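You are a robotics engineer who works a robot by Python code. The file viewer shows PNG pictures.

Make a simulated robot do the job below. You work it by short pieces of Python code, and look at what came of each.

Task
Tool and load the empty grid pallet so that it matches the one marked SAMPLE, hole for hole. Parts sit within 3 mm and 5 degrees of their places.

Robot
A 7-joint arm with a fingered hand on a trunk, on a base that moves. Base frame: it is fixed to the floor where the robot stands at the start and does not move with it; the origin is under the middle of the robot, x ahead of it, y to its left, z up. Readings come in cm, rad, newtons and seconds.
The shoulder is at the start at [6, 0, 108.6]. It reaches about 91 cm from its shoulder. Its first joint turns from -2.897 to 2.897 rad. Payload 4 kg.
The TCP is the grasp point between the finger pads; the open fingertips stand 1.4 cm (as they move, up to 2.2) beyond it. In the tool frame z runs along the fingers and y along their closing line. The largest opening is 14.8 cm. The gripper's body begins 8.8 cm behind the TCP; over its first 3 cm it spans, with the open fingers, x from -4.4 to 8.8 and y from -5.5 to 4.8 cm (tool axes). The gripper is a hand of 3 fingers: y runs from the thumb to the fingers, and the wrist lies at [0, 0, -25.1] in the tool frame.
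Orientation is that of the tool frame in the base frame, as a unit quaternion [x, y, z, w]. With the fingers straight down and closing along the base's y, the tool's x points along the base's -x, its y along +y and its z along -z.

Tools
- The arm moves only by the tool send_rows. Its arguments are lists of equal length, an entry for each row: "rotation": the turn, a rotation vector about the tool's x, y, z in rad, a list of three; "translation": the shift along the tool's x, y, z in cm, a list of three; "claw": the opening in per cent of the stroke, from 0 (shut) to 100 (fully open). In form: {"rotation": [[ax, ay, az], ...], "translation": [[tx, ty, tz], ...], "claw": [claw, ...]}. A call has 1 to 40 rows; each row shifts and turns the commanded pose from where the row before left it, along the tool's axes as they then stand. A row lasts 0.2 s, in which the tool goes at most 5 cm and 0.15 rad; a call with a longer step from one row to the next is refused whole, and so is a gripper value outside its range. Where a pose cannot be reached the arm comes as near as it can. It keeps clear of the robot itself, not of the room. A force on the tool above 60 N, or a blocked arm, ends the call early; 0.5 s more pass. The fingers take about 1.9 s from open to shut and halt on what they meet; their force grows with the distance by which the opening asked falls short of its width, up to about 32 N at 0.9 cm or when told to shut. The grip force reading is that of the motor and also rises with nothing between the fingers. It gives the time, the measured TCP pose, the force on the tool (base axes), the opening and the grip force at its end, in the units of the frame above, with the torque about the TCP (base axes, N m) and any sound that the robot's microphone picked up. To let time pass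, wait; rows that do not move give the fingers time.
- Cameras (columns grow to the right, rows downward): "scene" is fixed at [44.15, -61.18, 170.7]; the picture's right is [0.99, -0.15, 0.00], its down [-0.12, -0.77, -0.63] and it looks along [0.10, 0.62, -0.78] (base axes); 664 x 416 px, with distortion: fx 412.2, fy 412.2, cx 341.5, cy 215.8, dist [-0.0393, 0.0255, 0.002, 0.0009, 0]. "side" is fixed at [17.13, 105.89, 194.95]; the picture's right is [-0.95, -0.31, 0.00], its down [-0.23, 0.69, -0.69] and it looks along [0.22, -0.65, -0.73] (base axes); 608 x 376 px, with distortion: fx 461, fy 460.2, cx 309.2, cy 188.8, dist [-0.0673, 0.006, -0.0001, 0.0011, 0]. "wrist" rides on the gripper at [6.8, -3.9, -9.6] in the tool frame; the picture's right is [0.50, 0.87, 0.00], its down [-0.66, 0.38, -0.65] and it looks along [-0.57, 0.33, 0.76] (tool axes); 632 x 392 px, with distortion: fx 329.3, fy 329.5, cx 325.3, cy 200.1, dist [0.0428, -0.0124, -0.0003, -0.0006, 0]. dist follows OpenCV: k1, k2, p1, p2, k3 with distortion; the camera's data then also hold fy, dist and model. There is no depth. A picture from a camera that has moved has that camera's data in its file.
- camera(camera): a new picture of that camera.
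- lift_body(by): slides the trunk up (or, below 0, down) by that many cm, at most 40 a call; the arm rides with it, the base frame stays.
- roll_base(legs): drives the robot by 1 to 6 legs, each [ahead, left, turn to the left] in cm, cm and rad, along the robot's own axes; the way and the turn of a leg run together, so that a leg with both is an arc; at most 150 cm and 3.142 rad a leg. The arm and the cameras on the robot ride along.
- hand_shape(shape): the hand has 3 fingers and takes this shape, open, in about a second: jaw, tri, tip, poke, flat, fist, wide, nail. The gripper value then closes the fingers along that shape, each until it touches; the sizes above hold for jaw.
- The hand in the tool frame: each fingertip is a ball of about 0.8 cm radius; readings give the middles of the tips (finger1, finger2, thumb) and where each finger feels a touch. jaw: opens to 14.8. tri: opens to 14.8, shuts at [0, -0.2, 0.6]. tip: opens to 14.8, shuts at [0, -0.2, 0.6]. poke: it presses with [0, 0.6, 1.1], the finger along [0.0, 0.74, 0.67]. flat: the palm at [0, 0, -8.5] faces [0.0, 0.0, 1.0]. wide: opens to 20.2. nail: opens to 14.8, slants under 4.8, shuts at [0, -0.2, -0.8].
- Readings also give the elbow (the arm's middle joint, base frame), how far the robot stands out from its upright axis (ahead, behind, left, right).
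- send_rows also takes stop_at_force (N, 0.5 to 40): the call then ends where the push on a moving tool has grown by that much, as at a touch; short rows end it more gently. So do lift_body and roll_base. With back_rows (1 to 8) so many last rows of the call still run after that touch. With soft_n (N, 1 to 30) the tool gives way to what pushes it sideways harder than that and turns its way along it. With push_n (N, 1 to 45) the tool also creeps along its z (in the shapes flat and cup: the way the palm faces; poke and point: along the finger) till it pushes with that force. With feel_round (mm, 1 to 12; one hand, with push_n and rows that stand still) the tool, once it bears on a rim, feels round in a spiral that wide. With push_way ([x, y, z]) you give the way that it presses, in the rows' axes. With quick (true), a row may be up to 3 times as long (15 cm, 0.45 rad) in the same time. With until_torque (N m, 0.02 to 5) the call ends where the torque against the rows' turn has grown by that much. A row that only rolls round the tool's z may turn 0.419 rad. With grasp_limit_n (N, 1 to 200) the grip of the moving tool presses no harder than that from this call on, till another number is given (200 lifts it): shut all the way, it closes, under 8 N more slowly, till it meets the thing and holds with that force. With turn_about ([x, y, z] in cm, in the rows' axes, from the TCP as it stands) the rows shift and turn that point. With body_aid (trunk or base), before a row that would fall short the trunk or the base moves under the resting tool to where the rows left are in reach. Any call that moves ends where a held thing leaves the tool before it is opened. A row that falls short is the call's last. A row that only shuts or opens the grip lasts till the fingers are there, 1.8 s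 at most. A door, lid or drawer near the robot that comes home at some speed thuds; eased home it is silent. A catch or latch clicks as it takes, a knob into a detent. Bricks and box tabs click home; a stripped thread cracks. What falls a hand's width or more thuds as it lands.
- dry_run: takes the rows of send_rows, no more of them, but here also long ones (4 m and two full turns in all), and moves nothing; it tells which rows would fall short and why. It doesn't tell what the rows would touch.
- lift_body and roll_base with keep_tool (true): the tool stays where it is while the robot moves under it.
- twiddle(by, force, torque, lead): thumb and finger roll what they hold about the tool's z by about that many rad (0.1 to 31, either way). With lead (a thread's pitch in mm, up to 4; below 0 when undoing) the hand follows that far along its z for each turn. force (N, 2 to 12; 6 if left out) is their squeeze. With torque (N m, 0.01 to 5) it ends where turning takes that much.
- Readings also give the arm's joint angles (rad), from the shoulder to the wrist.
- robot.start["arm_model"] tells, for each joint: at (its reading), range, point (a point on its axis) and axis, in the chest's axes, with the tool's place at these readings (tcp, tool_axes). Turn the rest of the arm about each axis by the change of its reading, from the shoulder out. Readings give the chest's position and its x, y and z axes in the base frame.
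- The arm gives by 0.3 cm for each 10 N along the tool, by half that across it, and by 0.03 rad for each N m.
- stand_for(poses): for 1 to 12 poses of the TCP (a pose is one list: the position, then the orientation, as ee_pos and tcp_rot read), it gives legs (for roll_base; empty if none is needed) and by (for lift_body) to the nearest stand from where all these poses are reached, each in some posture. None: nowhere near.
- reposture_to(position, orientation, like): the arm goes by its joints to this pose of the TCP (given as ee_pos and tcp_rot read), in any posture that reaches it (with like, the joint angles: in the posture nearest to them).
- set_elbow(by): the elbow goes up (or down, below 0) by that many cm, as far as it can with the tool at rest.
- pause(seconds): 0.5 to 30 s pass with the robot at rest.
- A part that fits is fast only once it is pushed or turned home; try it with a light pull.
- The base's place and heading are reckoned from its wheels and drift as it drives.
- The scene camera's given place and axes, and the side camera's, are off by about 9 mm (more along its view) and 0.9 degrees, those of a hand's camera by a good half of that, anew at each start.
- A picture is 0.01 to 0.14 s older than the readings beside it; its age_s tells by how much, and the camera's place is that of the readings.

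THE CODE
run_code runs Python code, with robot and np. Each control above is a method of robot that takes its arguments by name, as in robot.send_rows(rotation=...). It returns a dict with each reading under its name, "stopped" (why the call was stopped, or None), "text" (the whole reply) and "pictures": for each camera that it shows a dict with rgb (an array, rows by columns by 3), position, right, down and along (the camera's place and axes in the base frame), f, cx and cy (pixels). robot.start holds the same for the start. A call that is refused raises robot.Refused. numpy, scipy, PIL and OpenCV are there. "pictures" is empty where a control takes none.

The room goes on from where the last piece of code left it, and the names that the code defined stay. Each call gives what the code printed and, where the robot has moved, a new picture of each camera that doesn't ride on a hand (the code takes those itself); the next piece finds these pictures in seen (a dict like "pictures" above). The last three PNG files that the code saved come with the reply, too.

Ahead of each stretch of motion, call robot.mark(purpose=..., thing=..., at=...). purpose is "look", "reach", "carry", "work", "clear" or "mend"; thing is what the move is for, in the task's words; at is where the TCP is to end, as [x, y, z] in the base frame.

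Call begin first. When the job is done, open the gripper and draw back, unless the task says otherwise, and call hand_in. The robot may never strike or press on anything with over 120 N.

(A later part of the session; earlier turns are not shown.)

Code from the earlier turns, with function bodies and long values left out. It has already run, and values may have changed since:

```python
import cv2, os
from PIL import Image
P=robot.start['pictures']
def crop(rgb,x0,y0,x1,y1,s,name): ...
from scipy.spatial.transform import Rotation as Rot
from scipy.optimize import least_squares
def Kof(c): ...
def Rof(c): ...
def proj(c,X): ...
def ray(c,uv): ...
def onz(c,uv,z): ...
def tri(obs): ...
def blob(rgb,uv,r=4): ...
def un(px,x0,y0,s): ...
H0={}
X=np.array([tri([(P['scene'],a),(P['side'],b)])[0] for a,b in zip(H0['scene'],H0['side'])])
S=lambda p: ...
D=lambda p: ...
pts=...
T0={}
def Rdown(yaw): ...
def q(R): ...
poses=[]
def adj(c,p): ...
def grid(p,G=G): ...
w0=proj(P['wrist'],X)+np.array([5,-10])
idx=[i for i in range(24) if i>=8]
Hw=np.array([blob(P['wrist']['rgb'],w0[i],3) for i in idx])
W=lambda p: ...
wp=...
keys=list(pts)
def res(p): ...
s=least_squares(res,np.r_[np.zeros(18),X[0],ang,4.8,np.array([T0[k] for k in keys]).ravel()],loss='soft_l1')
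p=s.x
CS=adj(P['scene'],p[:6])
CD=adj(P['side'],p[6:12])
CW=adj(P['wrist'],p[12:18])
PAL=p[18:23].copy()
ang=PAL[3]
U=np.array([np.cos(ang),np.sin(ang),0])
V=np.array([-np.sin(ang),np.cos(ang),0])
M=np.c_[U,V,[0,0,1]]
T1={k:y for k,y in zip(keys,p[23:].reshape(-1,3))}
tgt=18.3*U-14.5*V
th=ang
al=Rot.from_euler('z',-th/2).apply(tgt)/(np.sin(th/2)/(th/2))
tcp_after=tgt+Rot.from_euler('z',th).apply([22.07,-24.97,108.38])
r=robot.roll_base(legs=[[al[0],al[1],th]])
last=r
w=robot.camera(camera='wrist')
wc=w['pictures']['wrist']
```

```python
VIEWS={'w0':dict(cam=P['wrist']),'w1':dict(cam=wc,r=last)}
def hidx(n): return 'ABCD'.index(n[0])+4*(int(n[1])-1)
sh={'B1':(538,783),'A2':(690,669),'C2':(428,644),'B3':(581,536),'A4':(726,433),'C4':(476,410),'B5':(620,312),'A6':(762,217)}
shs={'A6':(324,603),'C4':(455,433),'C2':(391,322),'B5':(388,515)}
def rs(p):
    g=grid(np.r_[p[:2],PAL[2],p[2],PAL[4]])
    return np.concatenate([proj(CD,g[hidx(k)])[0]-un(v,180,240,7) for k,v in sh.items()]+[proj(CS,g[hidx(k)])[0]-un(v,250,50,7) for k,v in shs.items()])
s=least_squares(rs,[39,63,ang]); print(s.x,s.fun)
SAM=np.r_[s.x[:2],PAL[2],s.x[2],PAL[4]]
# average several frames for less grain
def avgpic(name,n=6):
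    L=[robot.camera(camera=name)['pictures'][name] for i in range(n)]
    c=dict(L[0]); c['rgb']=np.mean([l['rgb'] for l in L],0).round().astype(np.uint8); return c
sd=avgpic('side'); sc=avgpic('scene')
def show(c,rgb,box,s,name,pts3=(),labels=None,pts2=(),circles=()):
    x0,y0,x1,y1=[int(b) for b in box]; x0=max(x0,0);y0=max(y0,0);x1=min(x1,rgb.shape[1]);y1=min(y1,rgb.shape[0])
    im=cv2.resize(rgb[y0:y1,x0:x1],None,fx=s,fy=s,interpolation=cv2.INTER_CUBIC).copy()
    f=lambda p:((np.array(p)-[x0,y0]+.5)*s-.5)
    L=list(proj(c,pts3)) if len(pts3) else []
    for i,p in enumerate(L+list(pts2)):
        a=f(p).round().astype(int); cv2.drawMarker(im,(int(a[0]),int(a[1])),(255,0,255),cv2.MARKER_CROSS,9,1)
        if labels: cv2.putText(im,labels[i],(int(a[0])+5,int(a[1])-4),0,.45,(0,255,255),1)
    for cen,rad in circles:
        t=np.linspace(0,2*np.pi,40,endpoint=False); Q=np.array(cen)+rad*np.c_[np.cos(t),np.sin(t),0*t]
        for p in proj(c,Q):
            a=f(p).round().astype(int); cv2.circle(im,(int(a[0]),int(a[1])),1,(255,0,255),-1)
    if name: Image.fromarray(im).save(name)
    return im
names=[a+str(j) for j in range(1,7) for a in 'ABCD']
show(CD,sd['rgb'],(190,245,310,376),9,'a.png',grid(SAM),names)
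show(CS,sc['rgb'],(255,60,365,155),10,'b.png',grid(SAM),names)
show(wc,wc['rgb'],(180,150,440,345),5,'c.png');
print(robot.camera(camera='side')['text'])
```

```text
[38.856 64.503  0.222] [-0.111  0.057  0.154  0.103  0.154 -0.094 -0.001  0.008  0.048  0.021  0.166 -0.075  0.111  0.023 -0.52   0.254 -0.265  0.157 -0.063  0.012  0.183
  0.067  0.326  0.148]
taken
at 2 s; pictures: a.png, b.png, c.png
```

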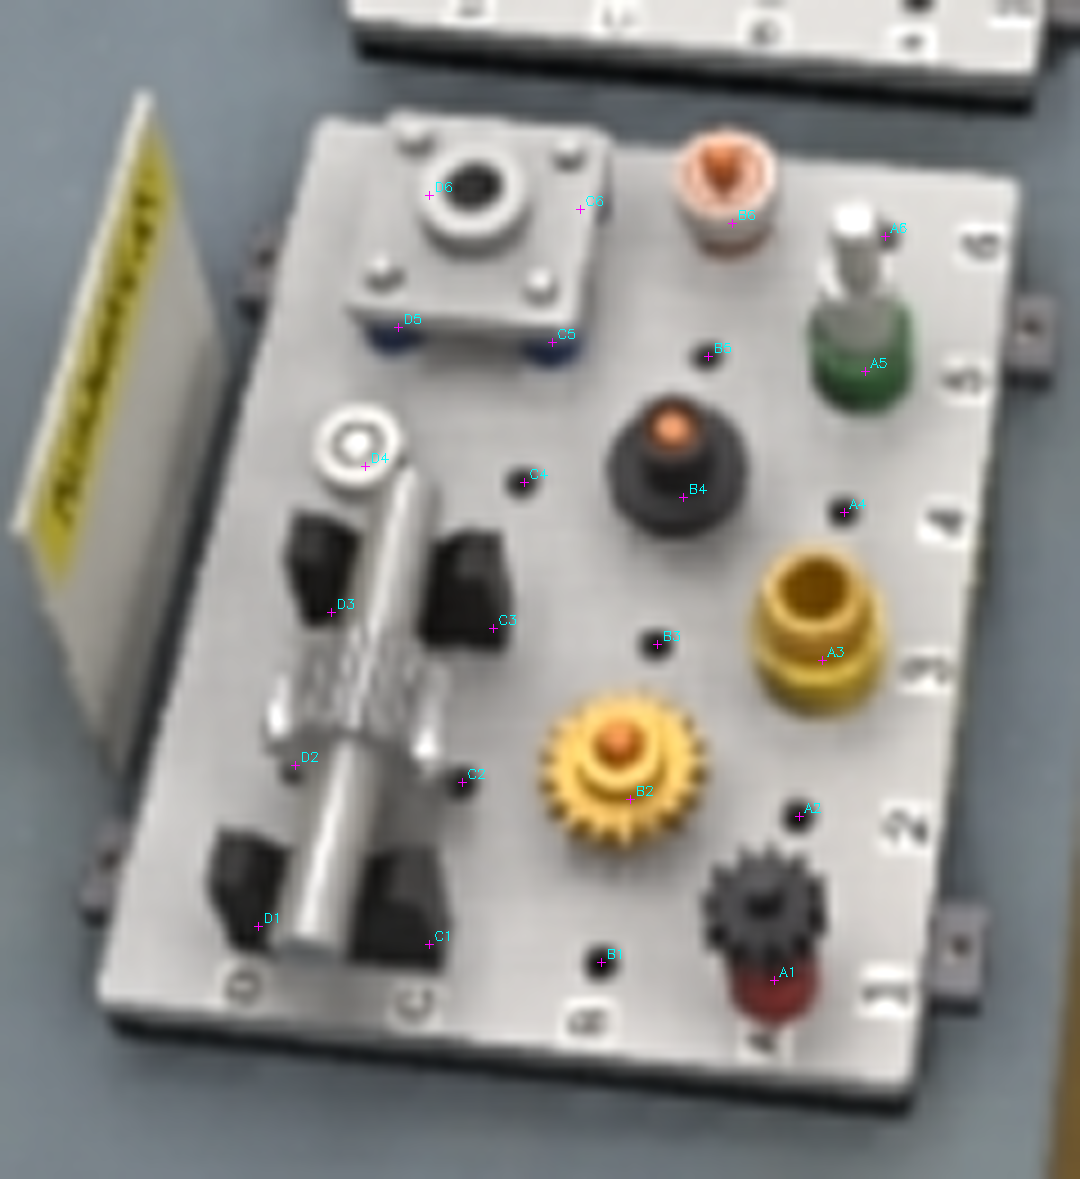

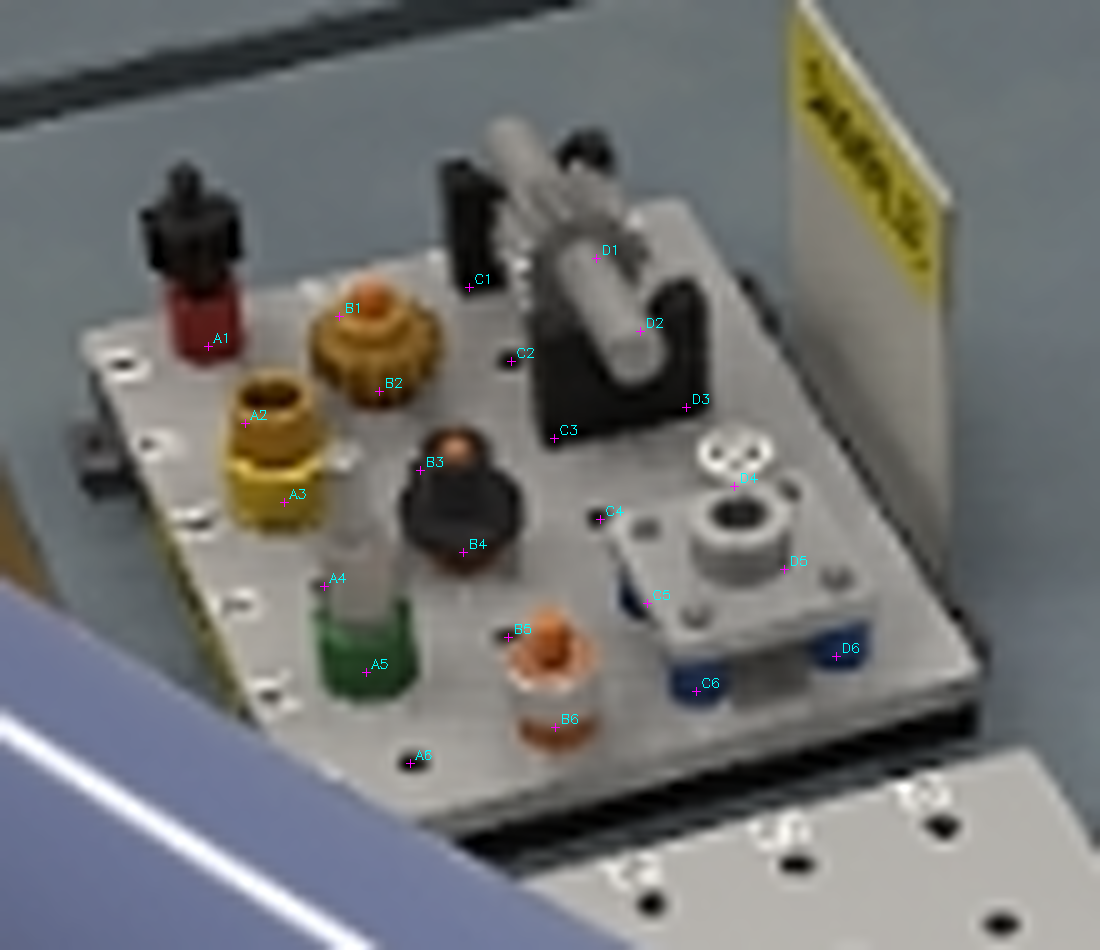

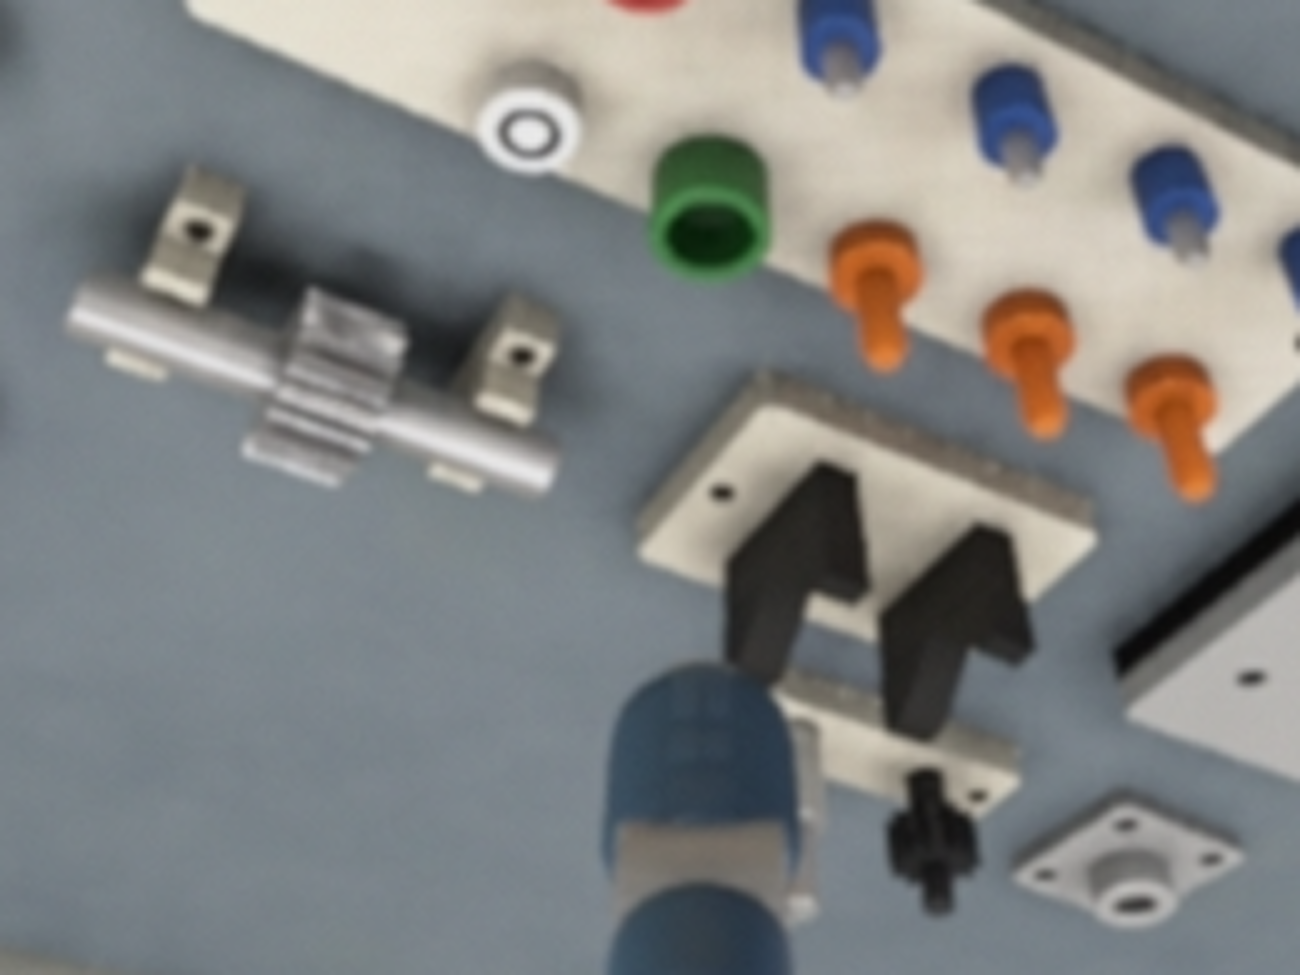

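```python
from scipy.sparse import lil_matrix
VIEWS={'scene':dict(cam=P['scene']),'side':dict(cam=P['side']),'w0':dict(cam=P['wrist']),'w1':dict(cam=wc,r=last)}
OBS=[]   # view, landmark, uv, sigma
for i,n in enumerate(names):
    OBS+=[('scene',n,H0['scene'][i],.15),('side',n,H0['side'][i],.15)]
for i,h in zip(idx,Hw): OBS.append(('w0',names[i],h,.35))
for k,v in sh.items(): OBS.append(('side','s'+k,un(v,180,240,7),.2))
for k,v in shs.items(): OBS.append(('scene','s'+k,un(v,250,50,7),.3))
LM={k:T1[k].copy() for k in keys if not k.startswith('shaftend')}
for k in LM:
    OBS+=[('scene',k,S(pts[k][0]),.6),('side',k,D(pts[k][1]),.6)]
    if k in wp: OBS.append(('w0',k,W(wp[k]),.7))
for k,v in {'bush_top':(417,149),'yellow':(533,240),'red':(619,284),'white':(571,353),'green':(644,393),'bearing_top':(322,317),'gear_top':(311,471),'plate_top':(814,661),'rackhole2':(476,244),'rackhole1':(883,437)}.items():
    OBS.append(('w1',k,W(v),.5))
for k,v in {'A6':(994,471),'B6':(945,509),'C6':(900,541),'D6':(860,571),'A5':(1039,493),'B5':(989,528),'C5':(943,559),'D5':(902,587),'B4':(1030,546),'C4':(983,575),'D4':(942,602),'C3':(1022,591),'D3':(979,617),'D2':(1016,631)}.items():
    OBS.append(('w1',k,blob(wc['rgb'],W(v),4),.2))
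EST=dict(scene=np.zeros(6),side=np.zeros(6),he=np.zeros(6),pal=PAL.copy(),sam=SAM[[0,1,3]].copy(),vw={},f=np.zeros(1))
XY=[]  # (landmark, xy, sigma) from touch
def hadj(c,h,df=0):
    c=dict(c); R=Rof(c); c['position']=c['position']+h[:3]@R
    R2=Rot.from_rotvec(h[3:]).as_matrix()@R; c['right'],c['down'],c['along']=R2
    c['f']=c['f']*(1+df); c['fy']=c['fy']*(1+df); return c
def camof(v,E=None):
    E=E or EST
    c=VIEWS[v]['cam']
    if v in('scene','side'): return adj(c,E[v])
    return adj(hadj(c,E['he'],E['f'][0]),E['vw'].get(v,np.zeros(6)))
def allpts(E,L):
    d=dict(L); g=grid(E['pal']); gs=grid([E['sam'][0],E['sam'][1],E['pal'][2],E['sam'][2],E['pal'][4]])
    for i,n in enumerate(names): d[n]=g[i]; d['s'+n]=gs[i]
    return d
ZC=[]
def BA(verbose=True,sp=.04,sr=.001):
    global EST,LM,PT
    vs=[v for v in VIEWS if v not in('scene','side') and any(o[0]==v for o in OBS)]; lk=list(LM)
    byv={}
    for o in OBS: byv.setdefault(o[0],[]).append(o)
    arr={v:([o[1] for o in L],np.array([o[2] for o in L]),np.array([o[3] for o in L])[:,None]) for v,L in byv.items()}
    def unpack(p):
        E=dict(scene=p[:6],side=p[6:12],he=p[12:18],pal=p[18:23],sam=p[23:26],f=p[26:27],vw={v:p[27+6*i:33+6*i] for i,v in enumerate(vs)})
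        return E,{k:y for k,y in zip(lk,p[27+6*len(vs):].reshape(-1,3))}
    def res(p,det=False):
        E,L=unpack(p); d=allpts(E,L); r=[]; out={}
        for v,(ns,uv,sg) in arr.items():
            e=proj(camof(v,E),[d[n] for n in ns])-uv; out[v]=e; r.append((e/sg).ravel())
        if det: return out
        for k,xy,sg in XY: r.append((d[k][:2]-xy)/sg)
        for k,z,sg in ZC: r.append([(d[k][2]-z)/sg])
        r+=[[(L['rackhole1'][2]-L['rackhole2'][2])/.03],p[0:3]/.7,p[3:6]/.009,p[6:9]/.7,p[9:12]/.009,p[12:15]/.33,p[15:18]/.005,E['f']/.002]
        for v in vs:
            r.append(E['vw'][v]/(np.array([.4,.4,.05,.001,.001,.006]) if v=='w0' else np.array([sp]*3+[sr]*3)))
        return np.concatenate(r)
    p0=np.concatenate([EST['scene'],EST['side'],EST['he'],EST['pal'],EST['sam'],EST['f']]+[EST['vw'].get(v,np.zeros(6)) for v in vs]+[LM[k] for k in lk])
    s=least_squares(res,p0,loss='soft_l1',f_scale=2,x_scale='jac',max_nfev=15)
    EST,LM=unpack(s.x); PT=allpts(EST,LM)
    if verbose:
        sd_=np.sqrt(np.diag(np.linalg.pinv(s.jac.T@s.jac)))
        print('he',EST['he'][:3],EST['he'][3:]*1000,'sd',sd_[12:15],sd_[15:18]*1000,'f',EST['f']);print('pal',EST['pal'],sd_[18:23])
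        o=res(s.x,True)
        for v in list(o)[-6:]: print(v,len(o[v]),'rms',np.sqrt((o[v]**2).mean()).round(2),'max',np.abs(o[v]).max().round(2),(EST['vw'][v]*[1,1,1,1e3,1e3,1e3]).round(2) if v in vs else '')
import time; t=time.time(); BA(); print(time.time()-t)
for k in LM: print(k,LM[k],LM[k]@M)
print(last['tcp_rot'],last['ee_pos'],repr(wc['right'].tolist()))
```

```text
he [-0.094  0.054  0.052] [ 3.58  -5.767 -3.109] sd [0.293 0.298 0.288] [1.65  2.659 2.815] f [-0.001]
pal [46.13  32.242 84.632  0.224  4.814] [0.335 0.348 0.373 0.003 0.021]
scene 48 rms 0.13 max 0.48 
side 52 rms 0.14 max 0.71 
w0 24 rms 0.24 max 1.2 [-0.05  0.09  0.01  0.05 -0.18  0.76]
w1 24 rms 0.1 max 0.4 [ 0.   -0.   -0.    0.17  0.22  0.02]
1.4001119136810303
plate_top [78.33  21.988 84.25 ] [81.26   3.977 84.25 ]
flange_top [87.935  7.987 84.979] [ 87.504 -11.812  84.979]
step_top [80.04   3.971 90.184] [ 78.912 -13.968  90.184]
pinion_top [78.712  9.785 88.739] [78.913 -8.004 88.739]
gear_top [ 86.112 -28.066  83.974] [ 77.691 -46.553  83.974]
bearing_top [ 73.062 -33.526  83.415] [ 63.752 -48.966  83.415]
bush_top [ 58.779 -34.497  85.531] [ 49.611 -46.73   85.531]
yellow [ 58.822 -27.593  85.664] [ 51.193 -40.01   85.664]
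red [ 57.731 -22.454  85.66 ] [ 51.274 -34.756  85.66 ]
white [ 63.899 -21.1    84.765] [ 57.589 -34.811  84.765]
green [ 62.656 -16.016  85.722] [ 57.511 -29.577  85.722]
or1 [59.146 -0.755 87.652] [ 57.49  -13.919  87.652]
or2 [60.285 -5.865 87.668] [ 57.461 -19.153  87.668]
or3 [ 61.43  -10.965  87.603] [ 57.441 -24.381  87.603]
bl1 [53.131 -2.127 86.245] [ 51.321 -13.916  86.245]
bl2 [54.269 -7.078 86.368] [ 51.326 -18.996  86.368]
bl3 [ 55.446 -12.19   86.551] [ 51.334 -24.241  86.551]
bl4 [ 56.595 -17.306  86.533] [ 51.314 -29.484  86.533]
rackhole1 [55.373  0.93  83.506] [ 54.188 -11.435  83.506]
rackhole2 [ 62.306 -29.367  83.506] [ 54.193 -42.515  83.506]
[-0.112, 0.994, 0.0, -0.001] [47.95, -29.27, 108.34] [-0.6798, 0.7334, -0.0]
at 2 s; pictures: none, as the robot has not moved
```

```python
from scipy.spatial.transform import Slerp
def Rq(r): return Rot.from_quat(r['tcp_rot']).as_matrix()
CMD=dict(p=np.array(last['ee_pos'],float),R=Rdown(0.2235),claw=100.)
def RY(deg): return Rdown(ang+np.radians(deg))
def gap2claw(g): return float(np.clip(g/14.8*100,0,100))
def path(p0,way,rad=4.):
    pts_=[np.array(p0,float)]+[np.array(w,float) for w in way]; out=[pts_[0]]
    for i in range(1,len(pts_)-1):
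        a,b,c=pts_[i-1:i+2]; la,lc=np.linalg.norm(a-b),np.linalg.norm(c-b)
        if la<1e-6 or lc<1e-6: continue
        ri=rad[i-1] if np.ndim(rad) else rad
        s0=b+(a-b)/la*min(ri,la*.5); s1=b+(c-b)/lc*min(ri,lc*.5)
        for t in np.linspace(0,1,15): out.append((1-t)**2*s0+2*t*(1-t)*b+t*t*s1)
    out.append(pts_[-1]); out=np.array(out)
    s=np.r_[0,np.cumsum(np.linalg.norm(np.diff(out,axis=0),axis=1))]
    return out,s
def plan(way,R=None,claw=None,vmax=4.2,acc=1.2,rad=4.,rot=(0,1),cl=(0,1),nmin=1):
    p0,R0,c0=CMD['p'],CMD['R'],CMD['claw']; R=R0 if R is None else R; claw=c0 if claw is None else claw
    out,s=path(p0,way,rad); L=max(s[-1],1e-6); rv=Rot.from_matrix(R0.T@R).as_rotvec()
    sm=lambda x:(lambda y:y*y*(3-2*y)*.5+.5*y)(np.clip(x,0,1))
    for n in range(nmin,41):
        k=np.arange(n)+.5; v=np.minimum(np.minimum(k,n-k)*acc,vmax)
        if v.sum()<L and n<40: continue
        f=np.r_[0,np.cumsum(v)/v.sum()]
        g=sm((f-rot[0])/(rot[1]-rot[0]))
        if np.abs(np.diff(g)).max()*np.linalg.norm(rv)<=.145: break
    ps=np.array([np.interp(f*L,s,out[:,i]) for i in range(3)]).T
    Rs=[R0@Rot.from_rotvec(rv*x).as_matrix() for x in g]
    cs_=c0+(claw-c0)*np.clip((f-cl[0])/(cl[1]-cl[0]),0,1)
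    rows=dict(rotation=[(rv*(g[i+1]-g[i])).tolist() for i in range(n)],translation=[(Rs[i].T@(ps[i+1]-ps[i])).tolist() for i in range(n)],claw=[float(x) for x in cs_[1:]])
    return rows,ps[-1],R,claw
def brief(r):
    R=Rq(r); e=Rot.from_matrix(R@CMD['R'].T).as_rotvec()
    print('t',r['time'],'stop',r['stopped'],'ee',np.array(r['ee_pos']),'ee-cmd',np.array(r['ee_pos'])-CMD['p'],'rot err',(e*1000).round(0),'F',r['ft_force'],'gap',r['finger_gap'],'grip',r['finger_force'])
    std=('time','ee_pos','tcp_rot','ft_force','torque','finger_gap','finger_force','shape','fingertips','joint angles','elbow','trunk travel','robot x','stands out','chest')
    for l in r['text'].split('\n'):
        if not l.startswith(std): print('   >',l)
def go(way,R=None,claw=None,opts={},**kw):
    global last
    rows,p,R,c=plan(way,R,claw,**kw)
    r=robot.send_rows(**rows,**opts); last=r
    CMD.update(p=p,R=R,claw=c); brief(r)
    return r
NV=[2]
def snap(name='w.png',s=2,n=3):
    c=avgpic('wrist',n); v='w%d'%NV[0]; NV[0]+=1; VIEWS[v]=dict(cam=c,r=last)
    if name: show(c,c['rgb'],(0,0,632,392),s,name)
    return v
hov=np.r_[LM['bl1'][:2],93.]
robot.mark(purpose='reach',thing='blue post',at=[*LM['bl1'][:2],85.3])
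go([hov],RY(30),gap2claw(3.6),cl=(0,.8))
print(last['joint angles'],last['fingertips'],last['elbow'],last['trunk travel left (down, up)'])
v=snap()
```

```text
t 4.6 stop None ee [53.12 -2.15 93.02] ee-cmd [-0.011 -0.023  0.02 ] rot err [-5.  7. -3.] F [0.7, 0.5, -0.8] gap 3.94 grip 8.5
   > joints allow a turn about the tool's z of: [5.061, -0.873]
[-0.335, 0.052, -0.325, 2.461, 0.023, 0.635, -2.1] [[1.58, 1.06, 0.27], [-1.68, 1.03, 0.28], [0.07, -2.69, 0.42]] [31.66, -6.59, 141.99] [-52.1, 6.9]
at 5 s; pictures: scene, side, w.png
```

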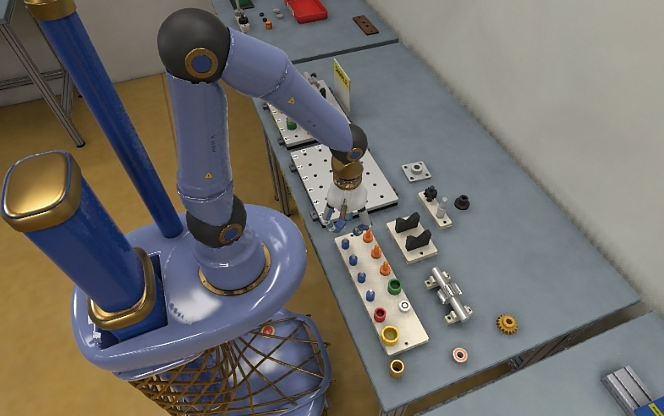

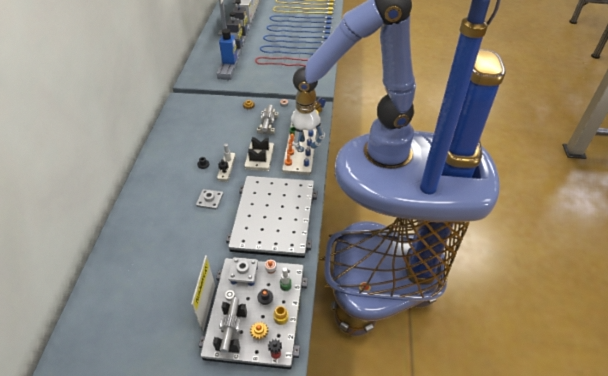

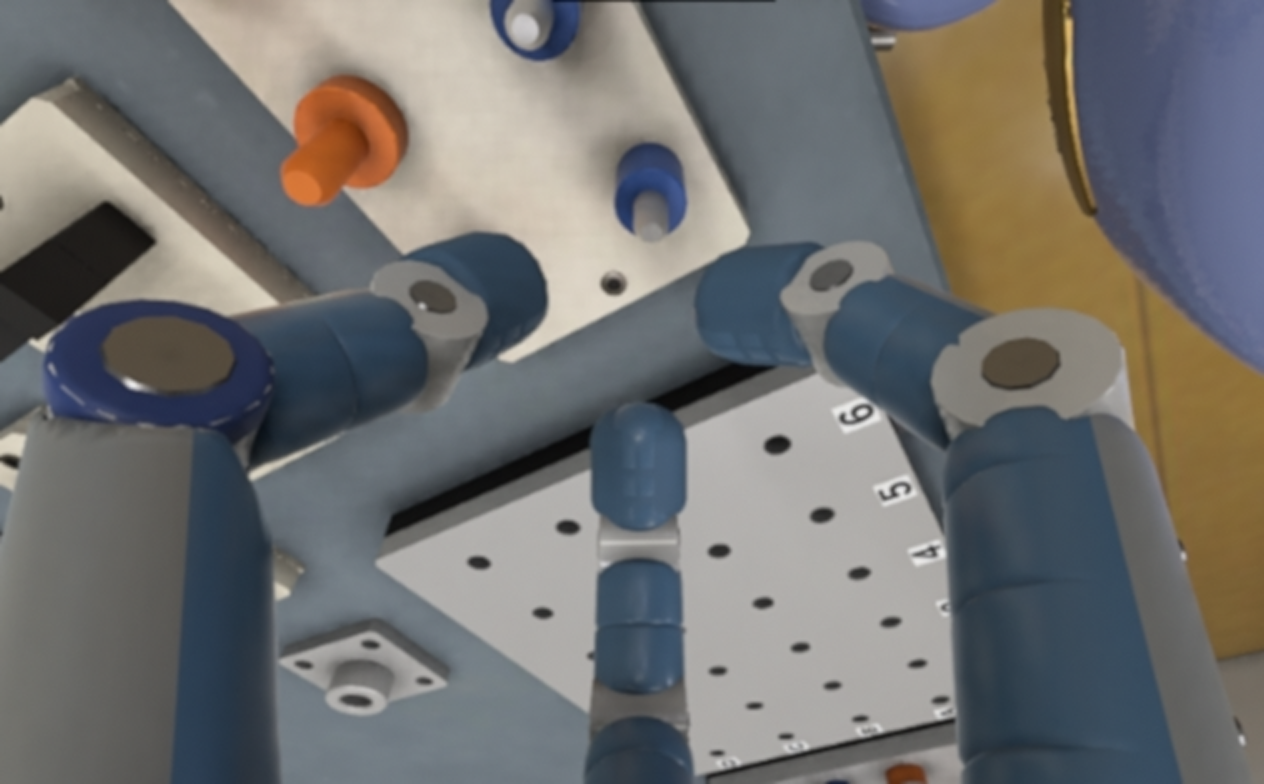

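```python
rr=robot.camera(camera='wrist'); print({k:v_ for k,v_ in rr.items() if k!='pictures'})
def ell(rgb,uv,r):
    # centroid of a dark hole, half-level threshold
    g=rgb.astype(float).mean(2); u,v=uv; H,Wd=g.shape
    for it in range(4):
        x0,y0=int(round(u)),int(round(v))
        if x0-r<0 or y0-r<0 or x0+r>=Wd or y0+r>=H: return None
        w=g[y0-r:y0+r+1,x0-r:x0+r+1]; yy,xx=np.mgrid[y0-r:y0+r+1,x0-r:x0+r+1]; d2=(xx-u)**2+(yy-v)**2
        ring=w[(d2<=r*r)&(d2>(r-1.5)**2)]; bg=np.median(ring); lo=w[d2<=r*r].min()
        if bg-lo<35: return None
        d=np.clip(((bg-w)/(bg-lo)-.25)/.5,0,1)*(d2<=r*r)
        u=(d*xx).sum()/d.sum(); v=(d*yy).sum()/d.sum()
    if (bg-ring.min())>.3*(bg-lo) or bg<90: return None
    return np.array([u,v]),d.sum()
def addholes(v,skip=(),tol=6,off=(0,0),which=None,sig=.15):
    c=camof(v); rgb=VIEWS[v]['cam']['rgb']; got=[]
    for n in (which or names):
        if n in skip: continue
        X_=PT[n]; dd=(X_-c['position'])@c['along']
        if dd<3: continue
        p=proj(c,X_)[0]+off; rad=.45*c['f']/dd
        e=ell(rgb,p,int(rad*1.25+3))
        if e is None or np.linalg.norm(e[0]-p)>tol: continue
        # expected area
        t=np.linspace(0,2*np.pi,40,endpoint=False); Q=proj(c,X_+.42*np.c_[np.cos(t),np.sin(t),0*t]); A=cv2.contourArea(Q.astype(np.float32))
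        if not .55<e[1]/A<1.6: continue
        m=cv2.moments(Q.astype(np.float32)); bias=np.array([m['m10'],m['m01']])/m['m00']-proj(c,X_)[0]
        OBS.append((v,n,e[0]-bias,sig)); got.append((n,(e[0]-p).round(1).tolist(),round(.84*np.sqrt(e[1]/A),2)))
    print(v,got)
addholes('w2',tol=8)
c=camof('w2'); show(c,c['rgb'],(0,0,632,392),2,'a.png',[PT[k] for k in names+list(LM)],names+list(LM));
show(c,c['rgb'],(130,0,380,160),5,'b.png');
# finger outline
R=Rq(last); ee=np.array(last['ee_pos'])
for uv,az,sg in [((433,297),30,-1),((168,356),30,-1),((831,275),-90,1),((1020,363),-90,1)]:
    d=R.T@ray(c,W(uv))[0]; o=R.T@(c['position']-ee); a=np.radians(az); e=np.array([np.cos(a),np.sin(a),0]); n=np.array([-np.sin(a),np.cos(a),0])
    t=(sg*.9-o@n)/(d@n); x=o+t*d; print(x@e,x[2])
```

```text
{'stopped': None, 'text': 'taken', 'taken': ''}
w2 [('B1', [-0.8, 0.2], np.float64(0.88)), ('C1', [-0.9, 0.4], np.float64(0.88)), ('D1', [-0.9, 0.6], np.float64(0.86)), ('A2', [-0.9, 0.0], np.float64(0.89)), ('B2', [-0.8, 0.3], np.float64(0.92)), ('C2', [-0.9, 0.5], np.float64(0.9)), ('A3', [-0.9, 0.2], np.float64(0.94)), ('B3', [-1.0, 0.3], np.float64(0.93)), ('C3', [-1.1, 0.6], np.float64(0.92)), ('A4', [-1.1, 0.3], np.float64(0.95)), ('B4', [-1.1, 0.4], np.float64(0.94)), ('A5', [-1.2, 0.3], np.float64(0.97)), ('B5', [-1.3, 0.6], np.float64(0.96)), ('D5', [-1.4, 1.0], np.float64(0.94)), ('A6', [-1.2, 0.4], np.float64(0.97)), ('C6', [-1.6, 0.9], np.float64(0.96)), ('D6', [-1.7, 1.2], np.float64(0.96))]
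-7.0391977344681536 7.1470258767366435
-28.687106361321213 18.46757063011495
-5.170064975600395 6.831308170727615
-13.824653382925362 8.354177411463889
at 5 s; pictures: a.png, b.png
```

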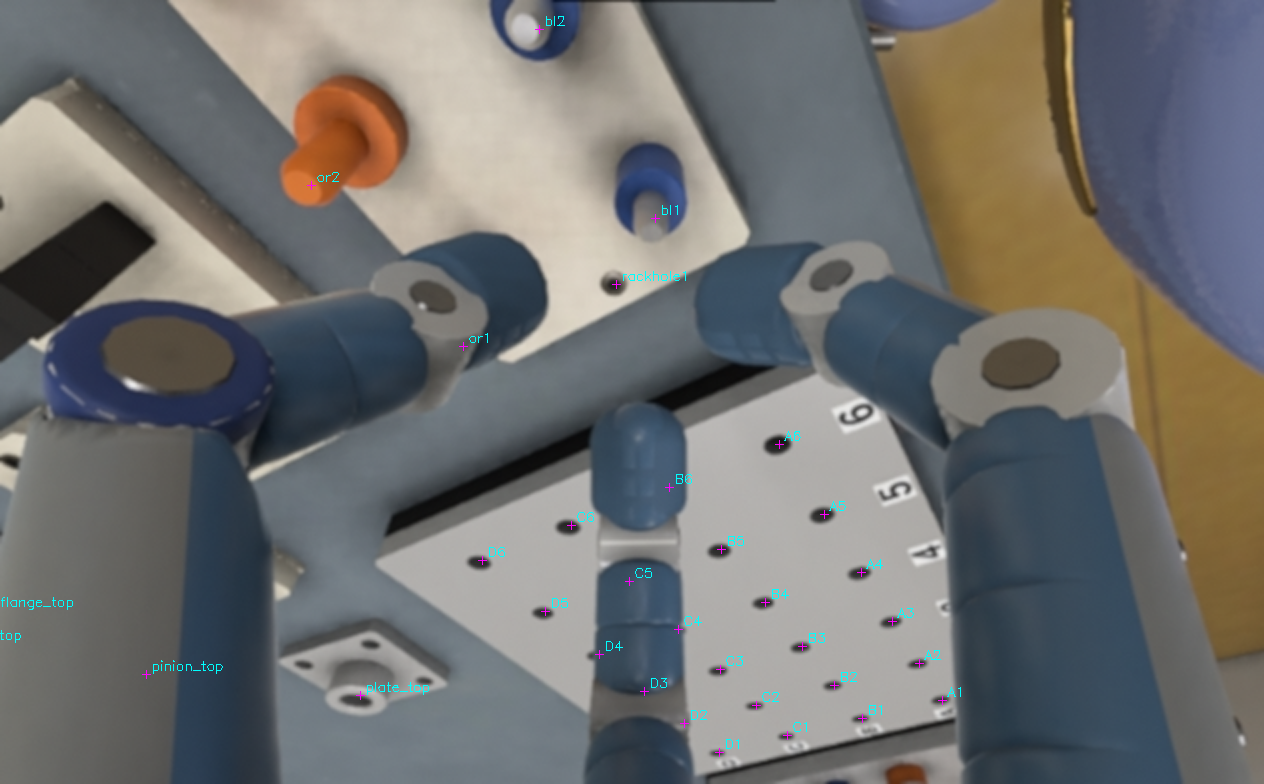

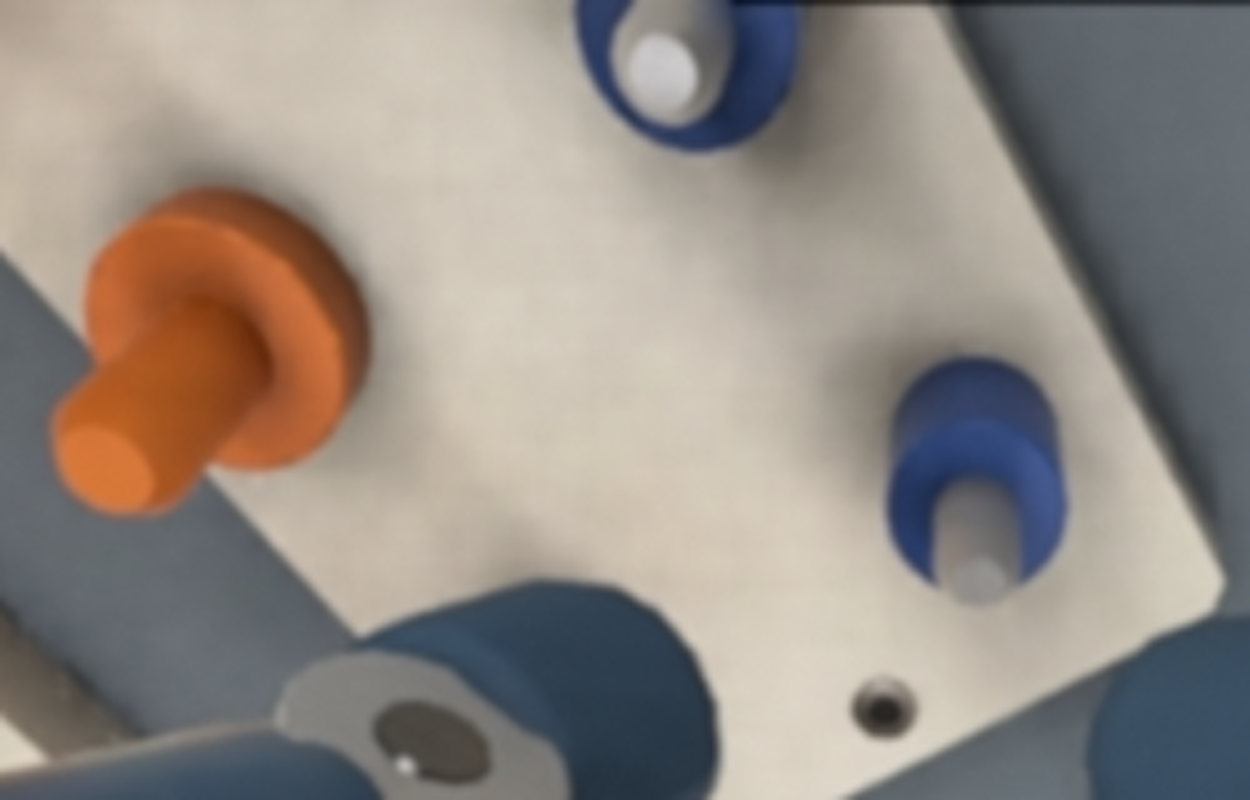

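```python
B5=lambda p:un(p,130,0,5)
OBS=[o for o in OBS if not(o[1].startswith('bl') and o[0] in('scene','side'))]
for k,uv in {'bl1':(979,578),'bl2':(662,72),'or2':(107,466),'rackhole1':(884,708)}.items(): OBS.append(('w2',k,B5(uv),.3))
OBS.append(('w2','plate_top',W((356,700)),.4))
C5=lambda p:un(p,180,150,5)
for k,uv in {'bl4':(845,86),'bl3':(1025,172),'bl2':(1194,255),'or3':(885,357),'or2':(1045,425),'or1':(1196,490),'pinion_top':(938,907)}.items(): OBS.append(('w1',k,C5(uv),.5))
OBS.append(('w1','bl1',W((898,430)),.6))
for k in ('bl1','bl2','bl3','bl4'): OBS+=[('scene',k,S(pts[k][0]),1.2),('side',k,D(pts[k][1]),1.2)]
BA()
for k in LM: print(k,LM[k],LM[k]@M)
c=camof('w2')
for uv,az,sg in [((433,297),-90,1),((168,356),-90,1),((831,275),30,-1),((1020,363),30,-1)]:
    d=R.T@ray(c,W(uv))[0]; o=R.T@(c['position']-ee); a=np.radians(az); e=np.array([np.cos(a),np.sin(a),0]); n=np.array([-np.sin(a),np.cos(a),0])
    t=(sg*.9-o@n)/(d@n); x=o+t*d; print(x@e,x[2])
zr=LM['rackhole1'][2]
b=LM['bl1'];o2=LM['or2']
show(c,c['rgb'],(130,0,380,160),5,'b.png',circles=[(np.r_[b[:2],zr],.8),(np.r_[b[:2],zr+1.8],.8),(b,.25),(np.r_[o2[:2],zr],1.2),(np.r_[o2[:2],zr+.8],1.2),(o2,.4)]);
```

```text
he [-0.086  0.044  0.112] [ 3.824 -6.327 -4.537] sd [0.186 0.235 0.261] [1.08  2.287 2.644] f [-0.001]
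pal [46.137 32.249 84.651  0.224  4.815] [0.211 0.218 0.319 0.003 0.016]
scene 48 rms 0.2 max 1.25 
side 52 rms 0.2 max 1.05 
w0 24 rms 0.29 max 1.65 [-0.05  0.08  0.01 -0.09 -0.35  1.08]
w1 32 rms 0.12 max 0.54 [ 0.   -0.02 -0.   -0.01 -0.07  0.34]
w2 22 rms 0.07 max 0.21 [-0.03  0.01 -0.02  0.55  3.03  0.52]
plate_top [78.343 21.969 84.367] [81.269  3.955 84.367]
flange_top [87.942  7.994 84.996] [ 87.511 -11.808  84.996]
step_top [80.047  3.977 90.2  ] [ 78.92  -13.963  90.2  ]
pinion_top [78.72   9.784 88.656] [78.92  -8.007 88.656]
gear_top [ 86.127 -28.043  83.915] [ 77.71  -46.533  83.915]
bearing_top [ 73.066 -33.498  83.36 ] [ 63.762 -48.94   83.36 ]
bush_top [ 58.776 -34.465  85.486] [ 49.616 -46.698  85.486]
yellow [ 58.821 -27.564  85.628] [ 51.198 -39.98   85.628]
red [ 57.727 -22.428  85.637] [ 51.277 -34.73   85.637]
white [ 63.894 -21.076  84.742] [ 57.59  -34.787  84.742]
green [ 62.653 -15.996  85.706] [ 57.512 -29.557  85.706]
or1 [59.197 -0.78  87.668] [ 57.534 -13.954  87.668]
or2 [60.348 -5.862 87.631] [ 57.523 -19.164  87.631]
or3 [ 61.463 -10.967  87.668] [ 57.473 -24.39   87.668]
bl1 [53.196 -1.92  86.51 ] [ 51.43  -13.728  86.51 ]
bl2 [54.354 -7.183 86.759] [ 51.386 -19.117  86.759]
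bl3 [ 55.503 -12.203  86.601] [ 51.387 -24.267  86.601]
bl4 [ 56.646 -17.275  86.66 ] [ 51.371 -29.466  86.66 ]
rackhole1 [55.341  0.896 83.508] [ 54.149 -11.461  83.508]
rackhole2 [ 62.285 -29.342  83.507] [ 54.179 -42.486  83.507]
4.0920549268249555 -1.6503432675722483
6.030757612399253 -4.264113803510567
3.570912989102249 -0.6327452328738268
5.016567579075955 -3.753168043347264
at 5 s; pictures: b.png
```

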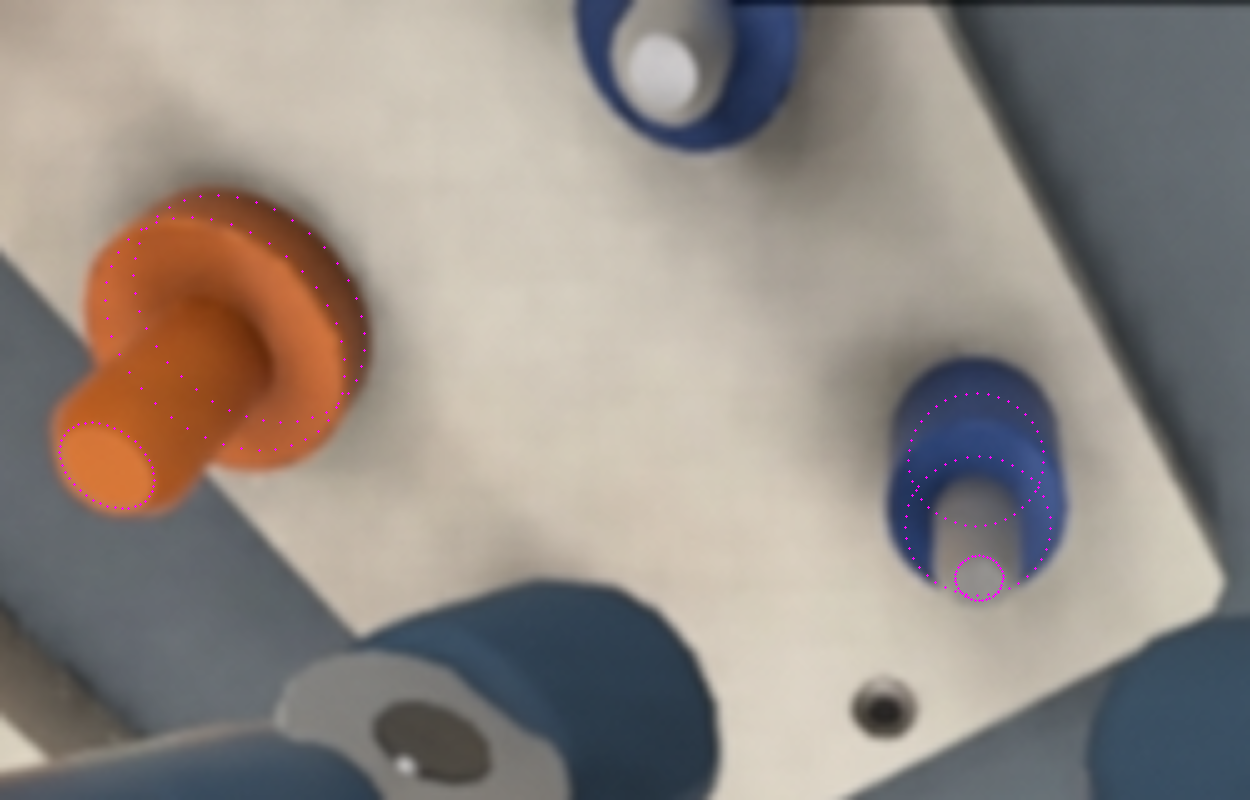

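```python
c2=avgpic('wrist',3); print(c2['position'],VIEWS['w2']['cam']['position'],c2['along'],VIEWS['w2']['cam']['along'])
print(np.abs(c2['rgb'].astype(int)-VIEWS['w2']['cam']['rgb']).max())
def t2w(r,x): return np.array(r['ee_pos'])+np.array(x)@Rq(r).T
c=camof('w2')
im=show(c,c2['rgb'],(180,80,460,300),4,None,t2w(last,last['fingertips']+[[0,0,0]]))
for tp in t2w(last,last['fingertips']):
    p_=(proj(c,tp)[0]-[180,80]+.5)*4-.5; cv2.circle(im,(int(p_[0]),int(p_[1])),int(.8*329/((tp-c['position'])@c['along'])*4),(255,255,0),1)
Image.fromarray(im).save('a.png')
```

```text
[ 50.96  -9.62 102.6 ] [ 50.96  -9.62 102.6 ] [ 0.192  0.621 -0.76 ] [ 0.192  0.621 -0.76 ]
16
at 5 s; pictures: a.png
```

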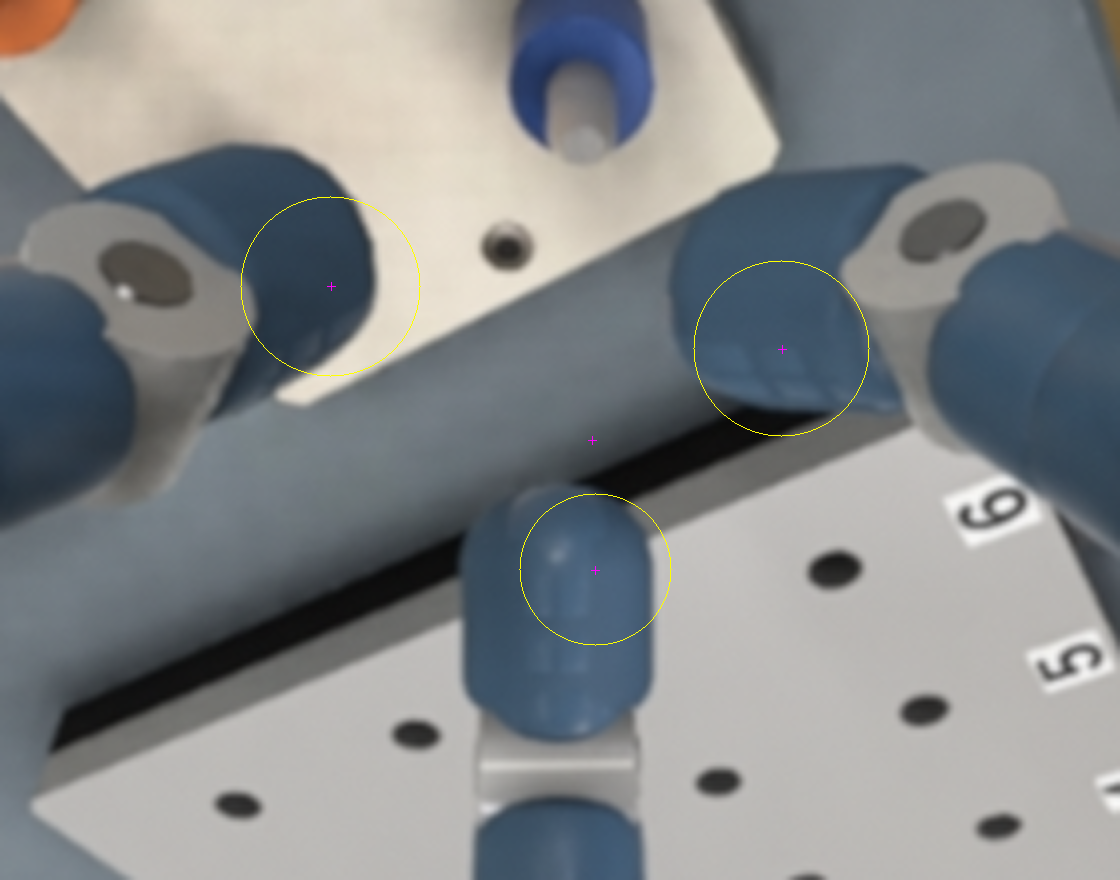

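```python
last=robot.pause(seconds=.5); print(last['text'])
c3=avgpic('wrist',3)
for v_,r_ in (('w0',robot.start),('w1',VIEWS['w1']['r']),('w2',VIEWS['w2']['r'])):
    cc=VIEWS[v_]['cam']; R=Rq(r_); print(R.T@(cc['position']-r_['ee_pos']),(Rof(cc)@R).ravel())
cc=c3;R=Rq(last);print(R.T@(cc['position']-last['ee_pos']),(Rof(cc)@R).ravel(),cc['position'])
c=hadj(c3,EST['he'])
im=show(c,c3['rgb'],(180,80,460,300),4,None,t2w(last,last['fingertips']+[[0,0,0]]))
for tp in t2w(last,last['fingertips']):
    p_=(proj(c,tp)[0]-[180,80]+.5)*4-.5; cv2.circle(im,(int(p_[0]),int(p_[1])),int(.8*329/((tp-c['position'])@c['along'])*4),(255,255,0),1)
Image.fromarray(im).save('a.png')
```

```text
time: 5.1
ee_pos: [53.13, -2.17, 93.02]
tcp_rot: [-0.364, 0.931, -0.001, -0.002]
ft_force: [0.4, 0.8, 0.9]
mean force: [-0.56, 0.13, -0.13]
torque: [-0.02, -0.02, -0.02]
finger_gap: 3.44
finger_force: 0.1
shape: jaw
fingertips: [[1.48, 0.89, 0.31], [-1.47, 0.93, 0.3], [0.07, -2.29, 0.39]]
joint angles: [-0.335, 0.052, -0.326, 2.463, 0.024, 0.635, -2.103]
elbow: [31.66, -6.59, 141.99]
trunk travel left (down, up): [-52.1, 6.9]
robot x, y, heading: [20.89, -9.83, 0.223]
stands out: [38.1, 31.7, 32.8, 32.3]
chest position: [20.89, -9.83, 108.63]
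chest axes: [[0.9751, 0.2218, 0.0], [-0.2218, 0.9751, -0.0001], [0.0, 0.0001, 1.0]]
[ 6.71  -3.811 -9.628] [ 0.5    0.866  0.002 -0.655  0.38  -0.653 -0.566  0.325  0.757]
[ 6.723 -3.843 -9.648] [ 0.5    0.866  0.001 -0.654  0.378 -0.655 -0.568  0.327  0.755]
[ 6.732 -4.014 -9.529] [ 0.501  0.866  0.004 -0.653  0.381 -0.655 -0.568  0.325  0.756]
[ 6.711 -4.028 -9.539] [ 0.5    0.866  0.001 -0.655  0.379 -0.654 -0.566  0.326  0.757] [ 50.96  -9.65 102.59]
at 5 s; pictures: scene, side, a.png
```

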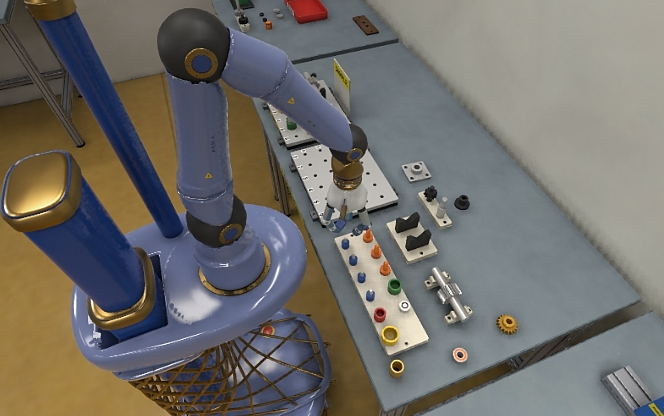

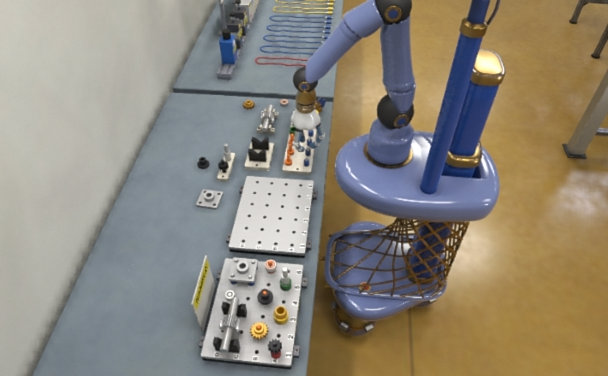

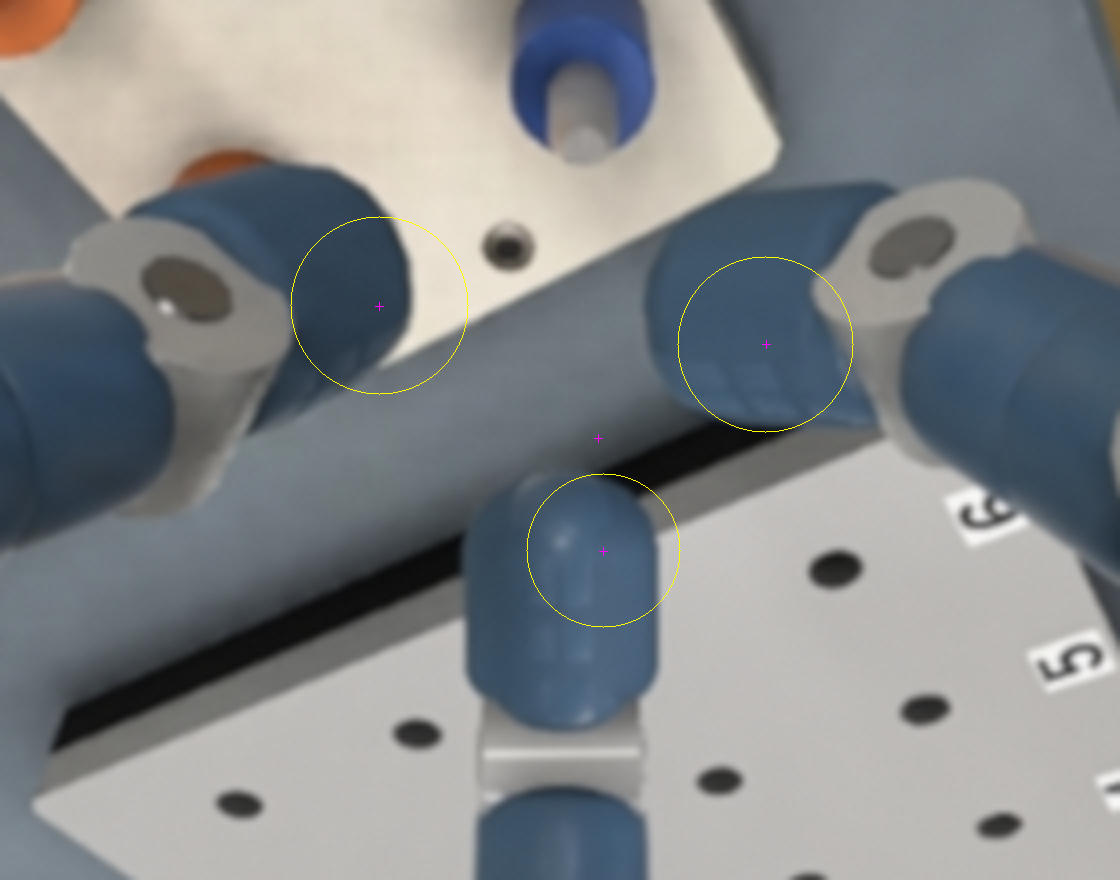

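```python
MP=np.array([6.72,-3.83,-9.63]); MR=np.array([[.5,.866,0],[-.6547,.378,-.6547],[-.567,.3273,.7559]])
MR=Rot.from_matrix(MR).as_matrix()
def toolcam(h=None):
    c=dict(P['wrist']); c['position']=MP.copy(); c['right'],c['down'],c['along']=MR
    return hadj(c,EST['he'] if h is None else h,EST['f'][0])
def sph(c,X_,r,n=60):
    d=X_-c['position']; L=np.linalg.norm(d); d/=L; a=np.cross(d,[0,0,1.]);a/=np.linalg.norm(a);b=np.cross(d,a)
    t=np.linspace(0,2*np.pi,n,endpoint=False); return X_-d*r*r/L+r*np.sqrt(1-r*r/L/L)*(np.outer(np.cos(t),a)+np.outer(np.sin(t),b))
c=toolcam(np.zeros(6))
def dots(c,rgb,box,s,name,Q,col=(255,255,0)):
    im=show(c,rgb,box,s,None)
    for p_ in proj(c,Q):
        a=((p_-[max(box[0],0),max(box[1],0)]+.5)*s-.5).round().astype(int); cv2.circle(im,(int(a[0]),int(a[1])),1,col,-1)
    Image.fromarray(im).save(name)
dots(c,c3['rgb'],(200,100,440,280),5,'a.png',np.vstack([sph(c,np.array(t_),.8) for t_ in last['fingertips']]))
dots(c,wc['rgb'],(0,0,632,392),2,'b.png',np.vstack([sph(c,np.array(t_),.8) for t_ in robot.start['fingertips']]))
dots(c,wc['rgb'],(270,260,370,392),7,'c.png',np.vstack([sph(c,np.array(t_),.8) for t_ in robot.start['fingertips']]))
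```

```text
at 5 s; pictures: a.png, b.png, c.png
```

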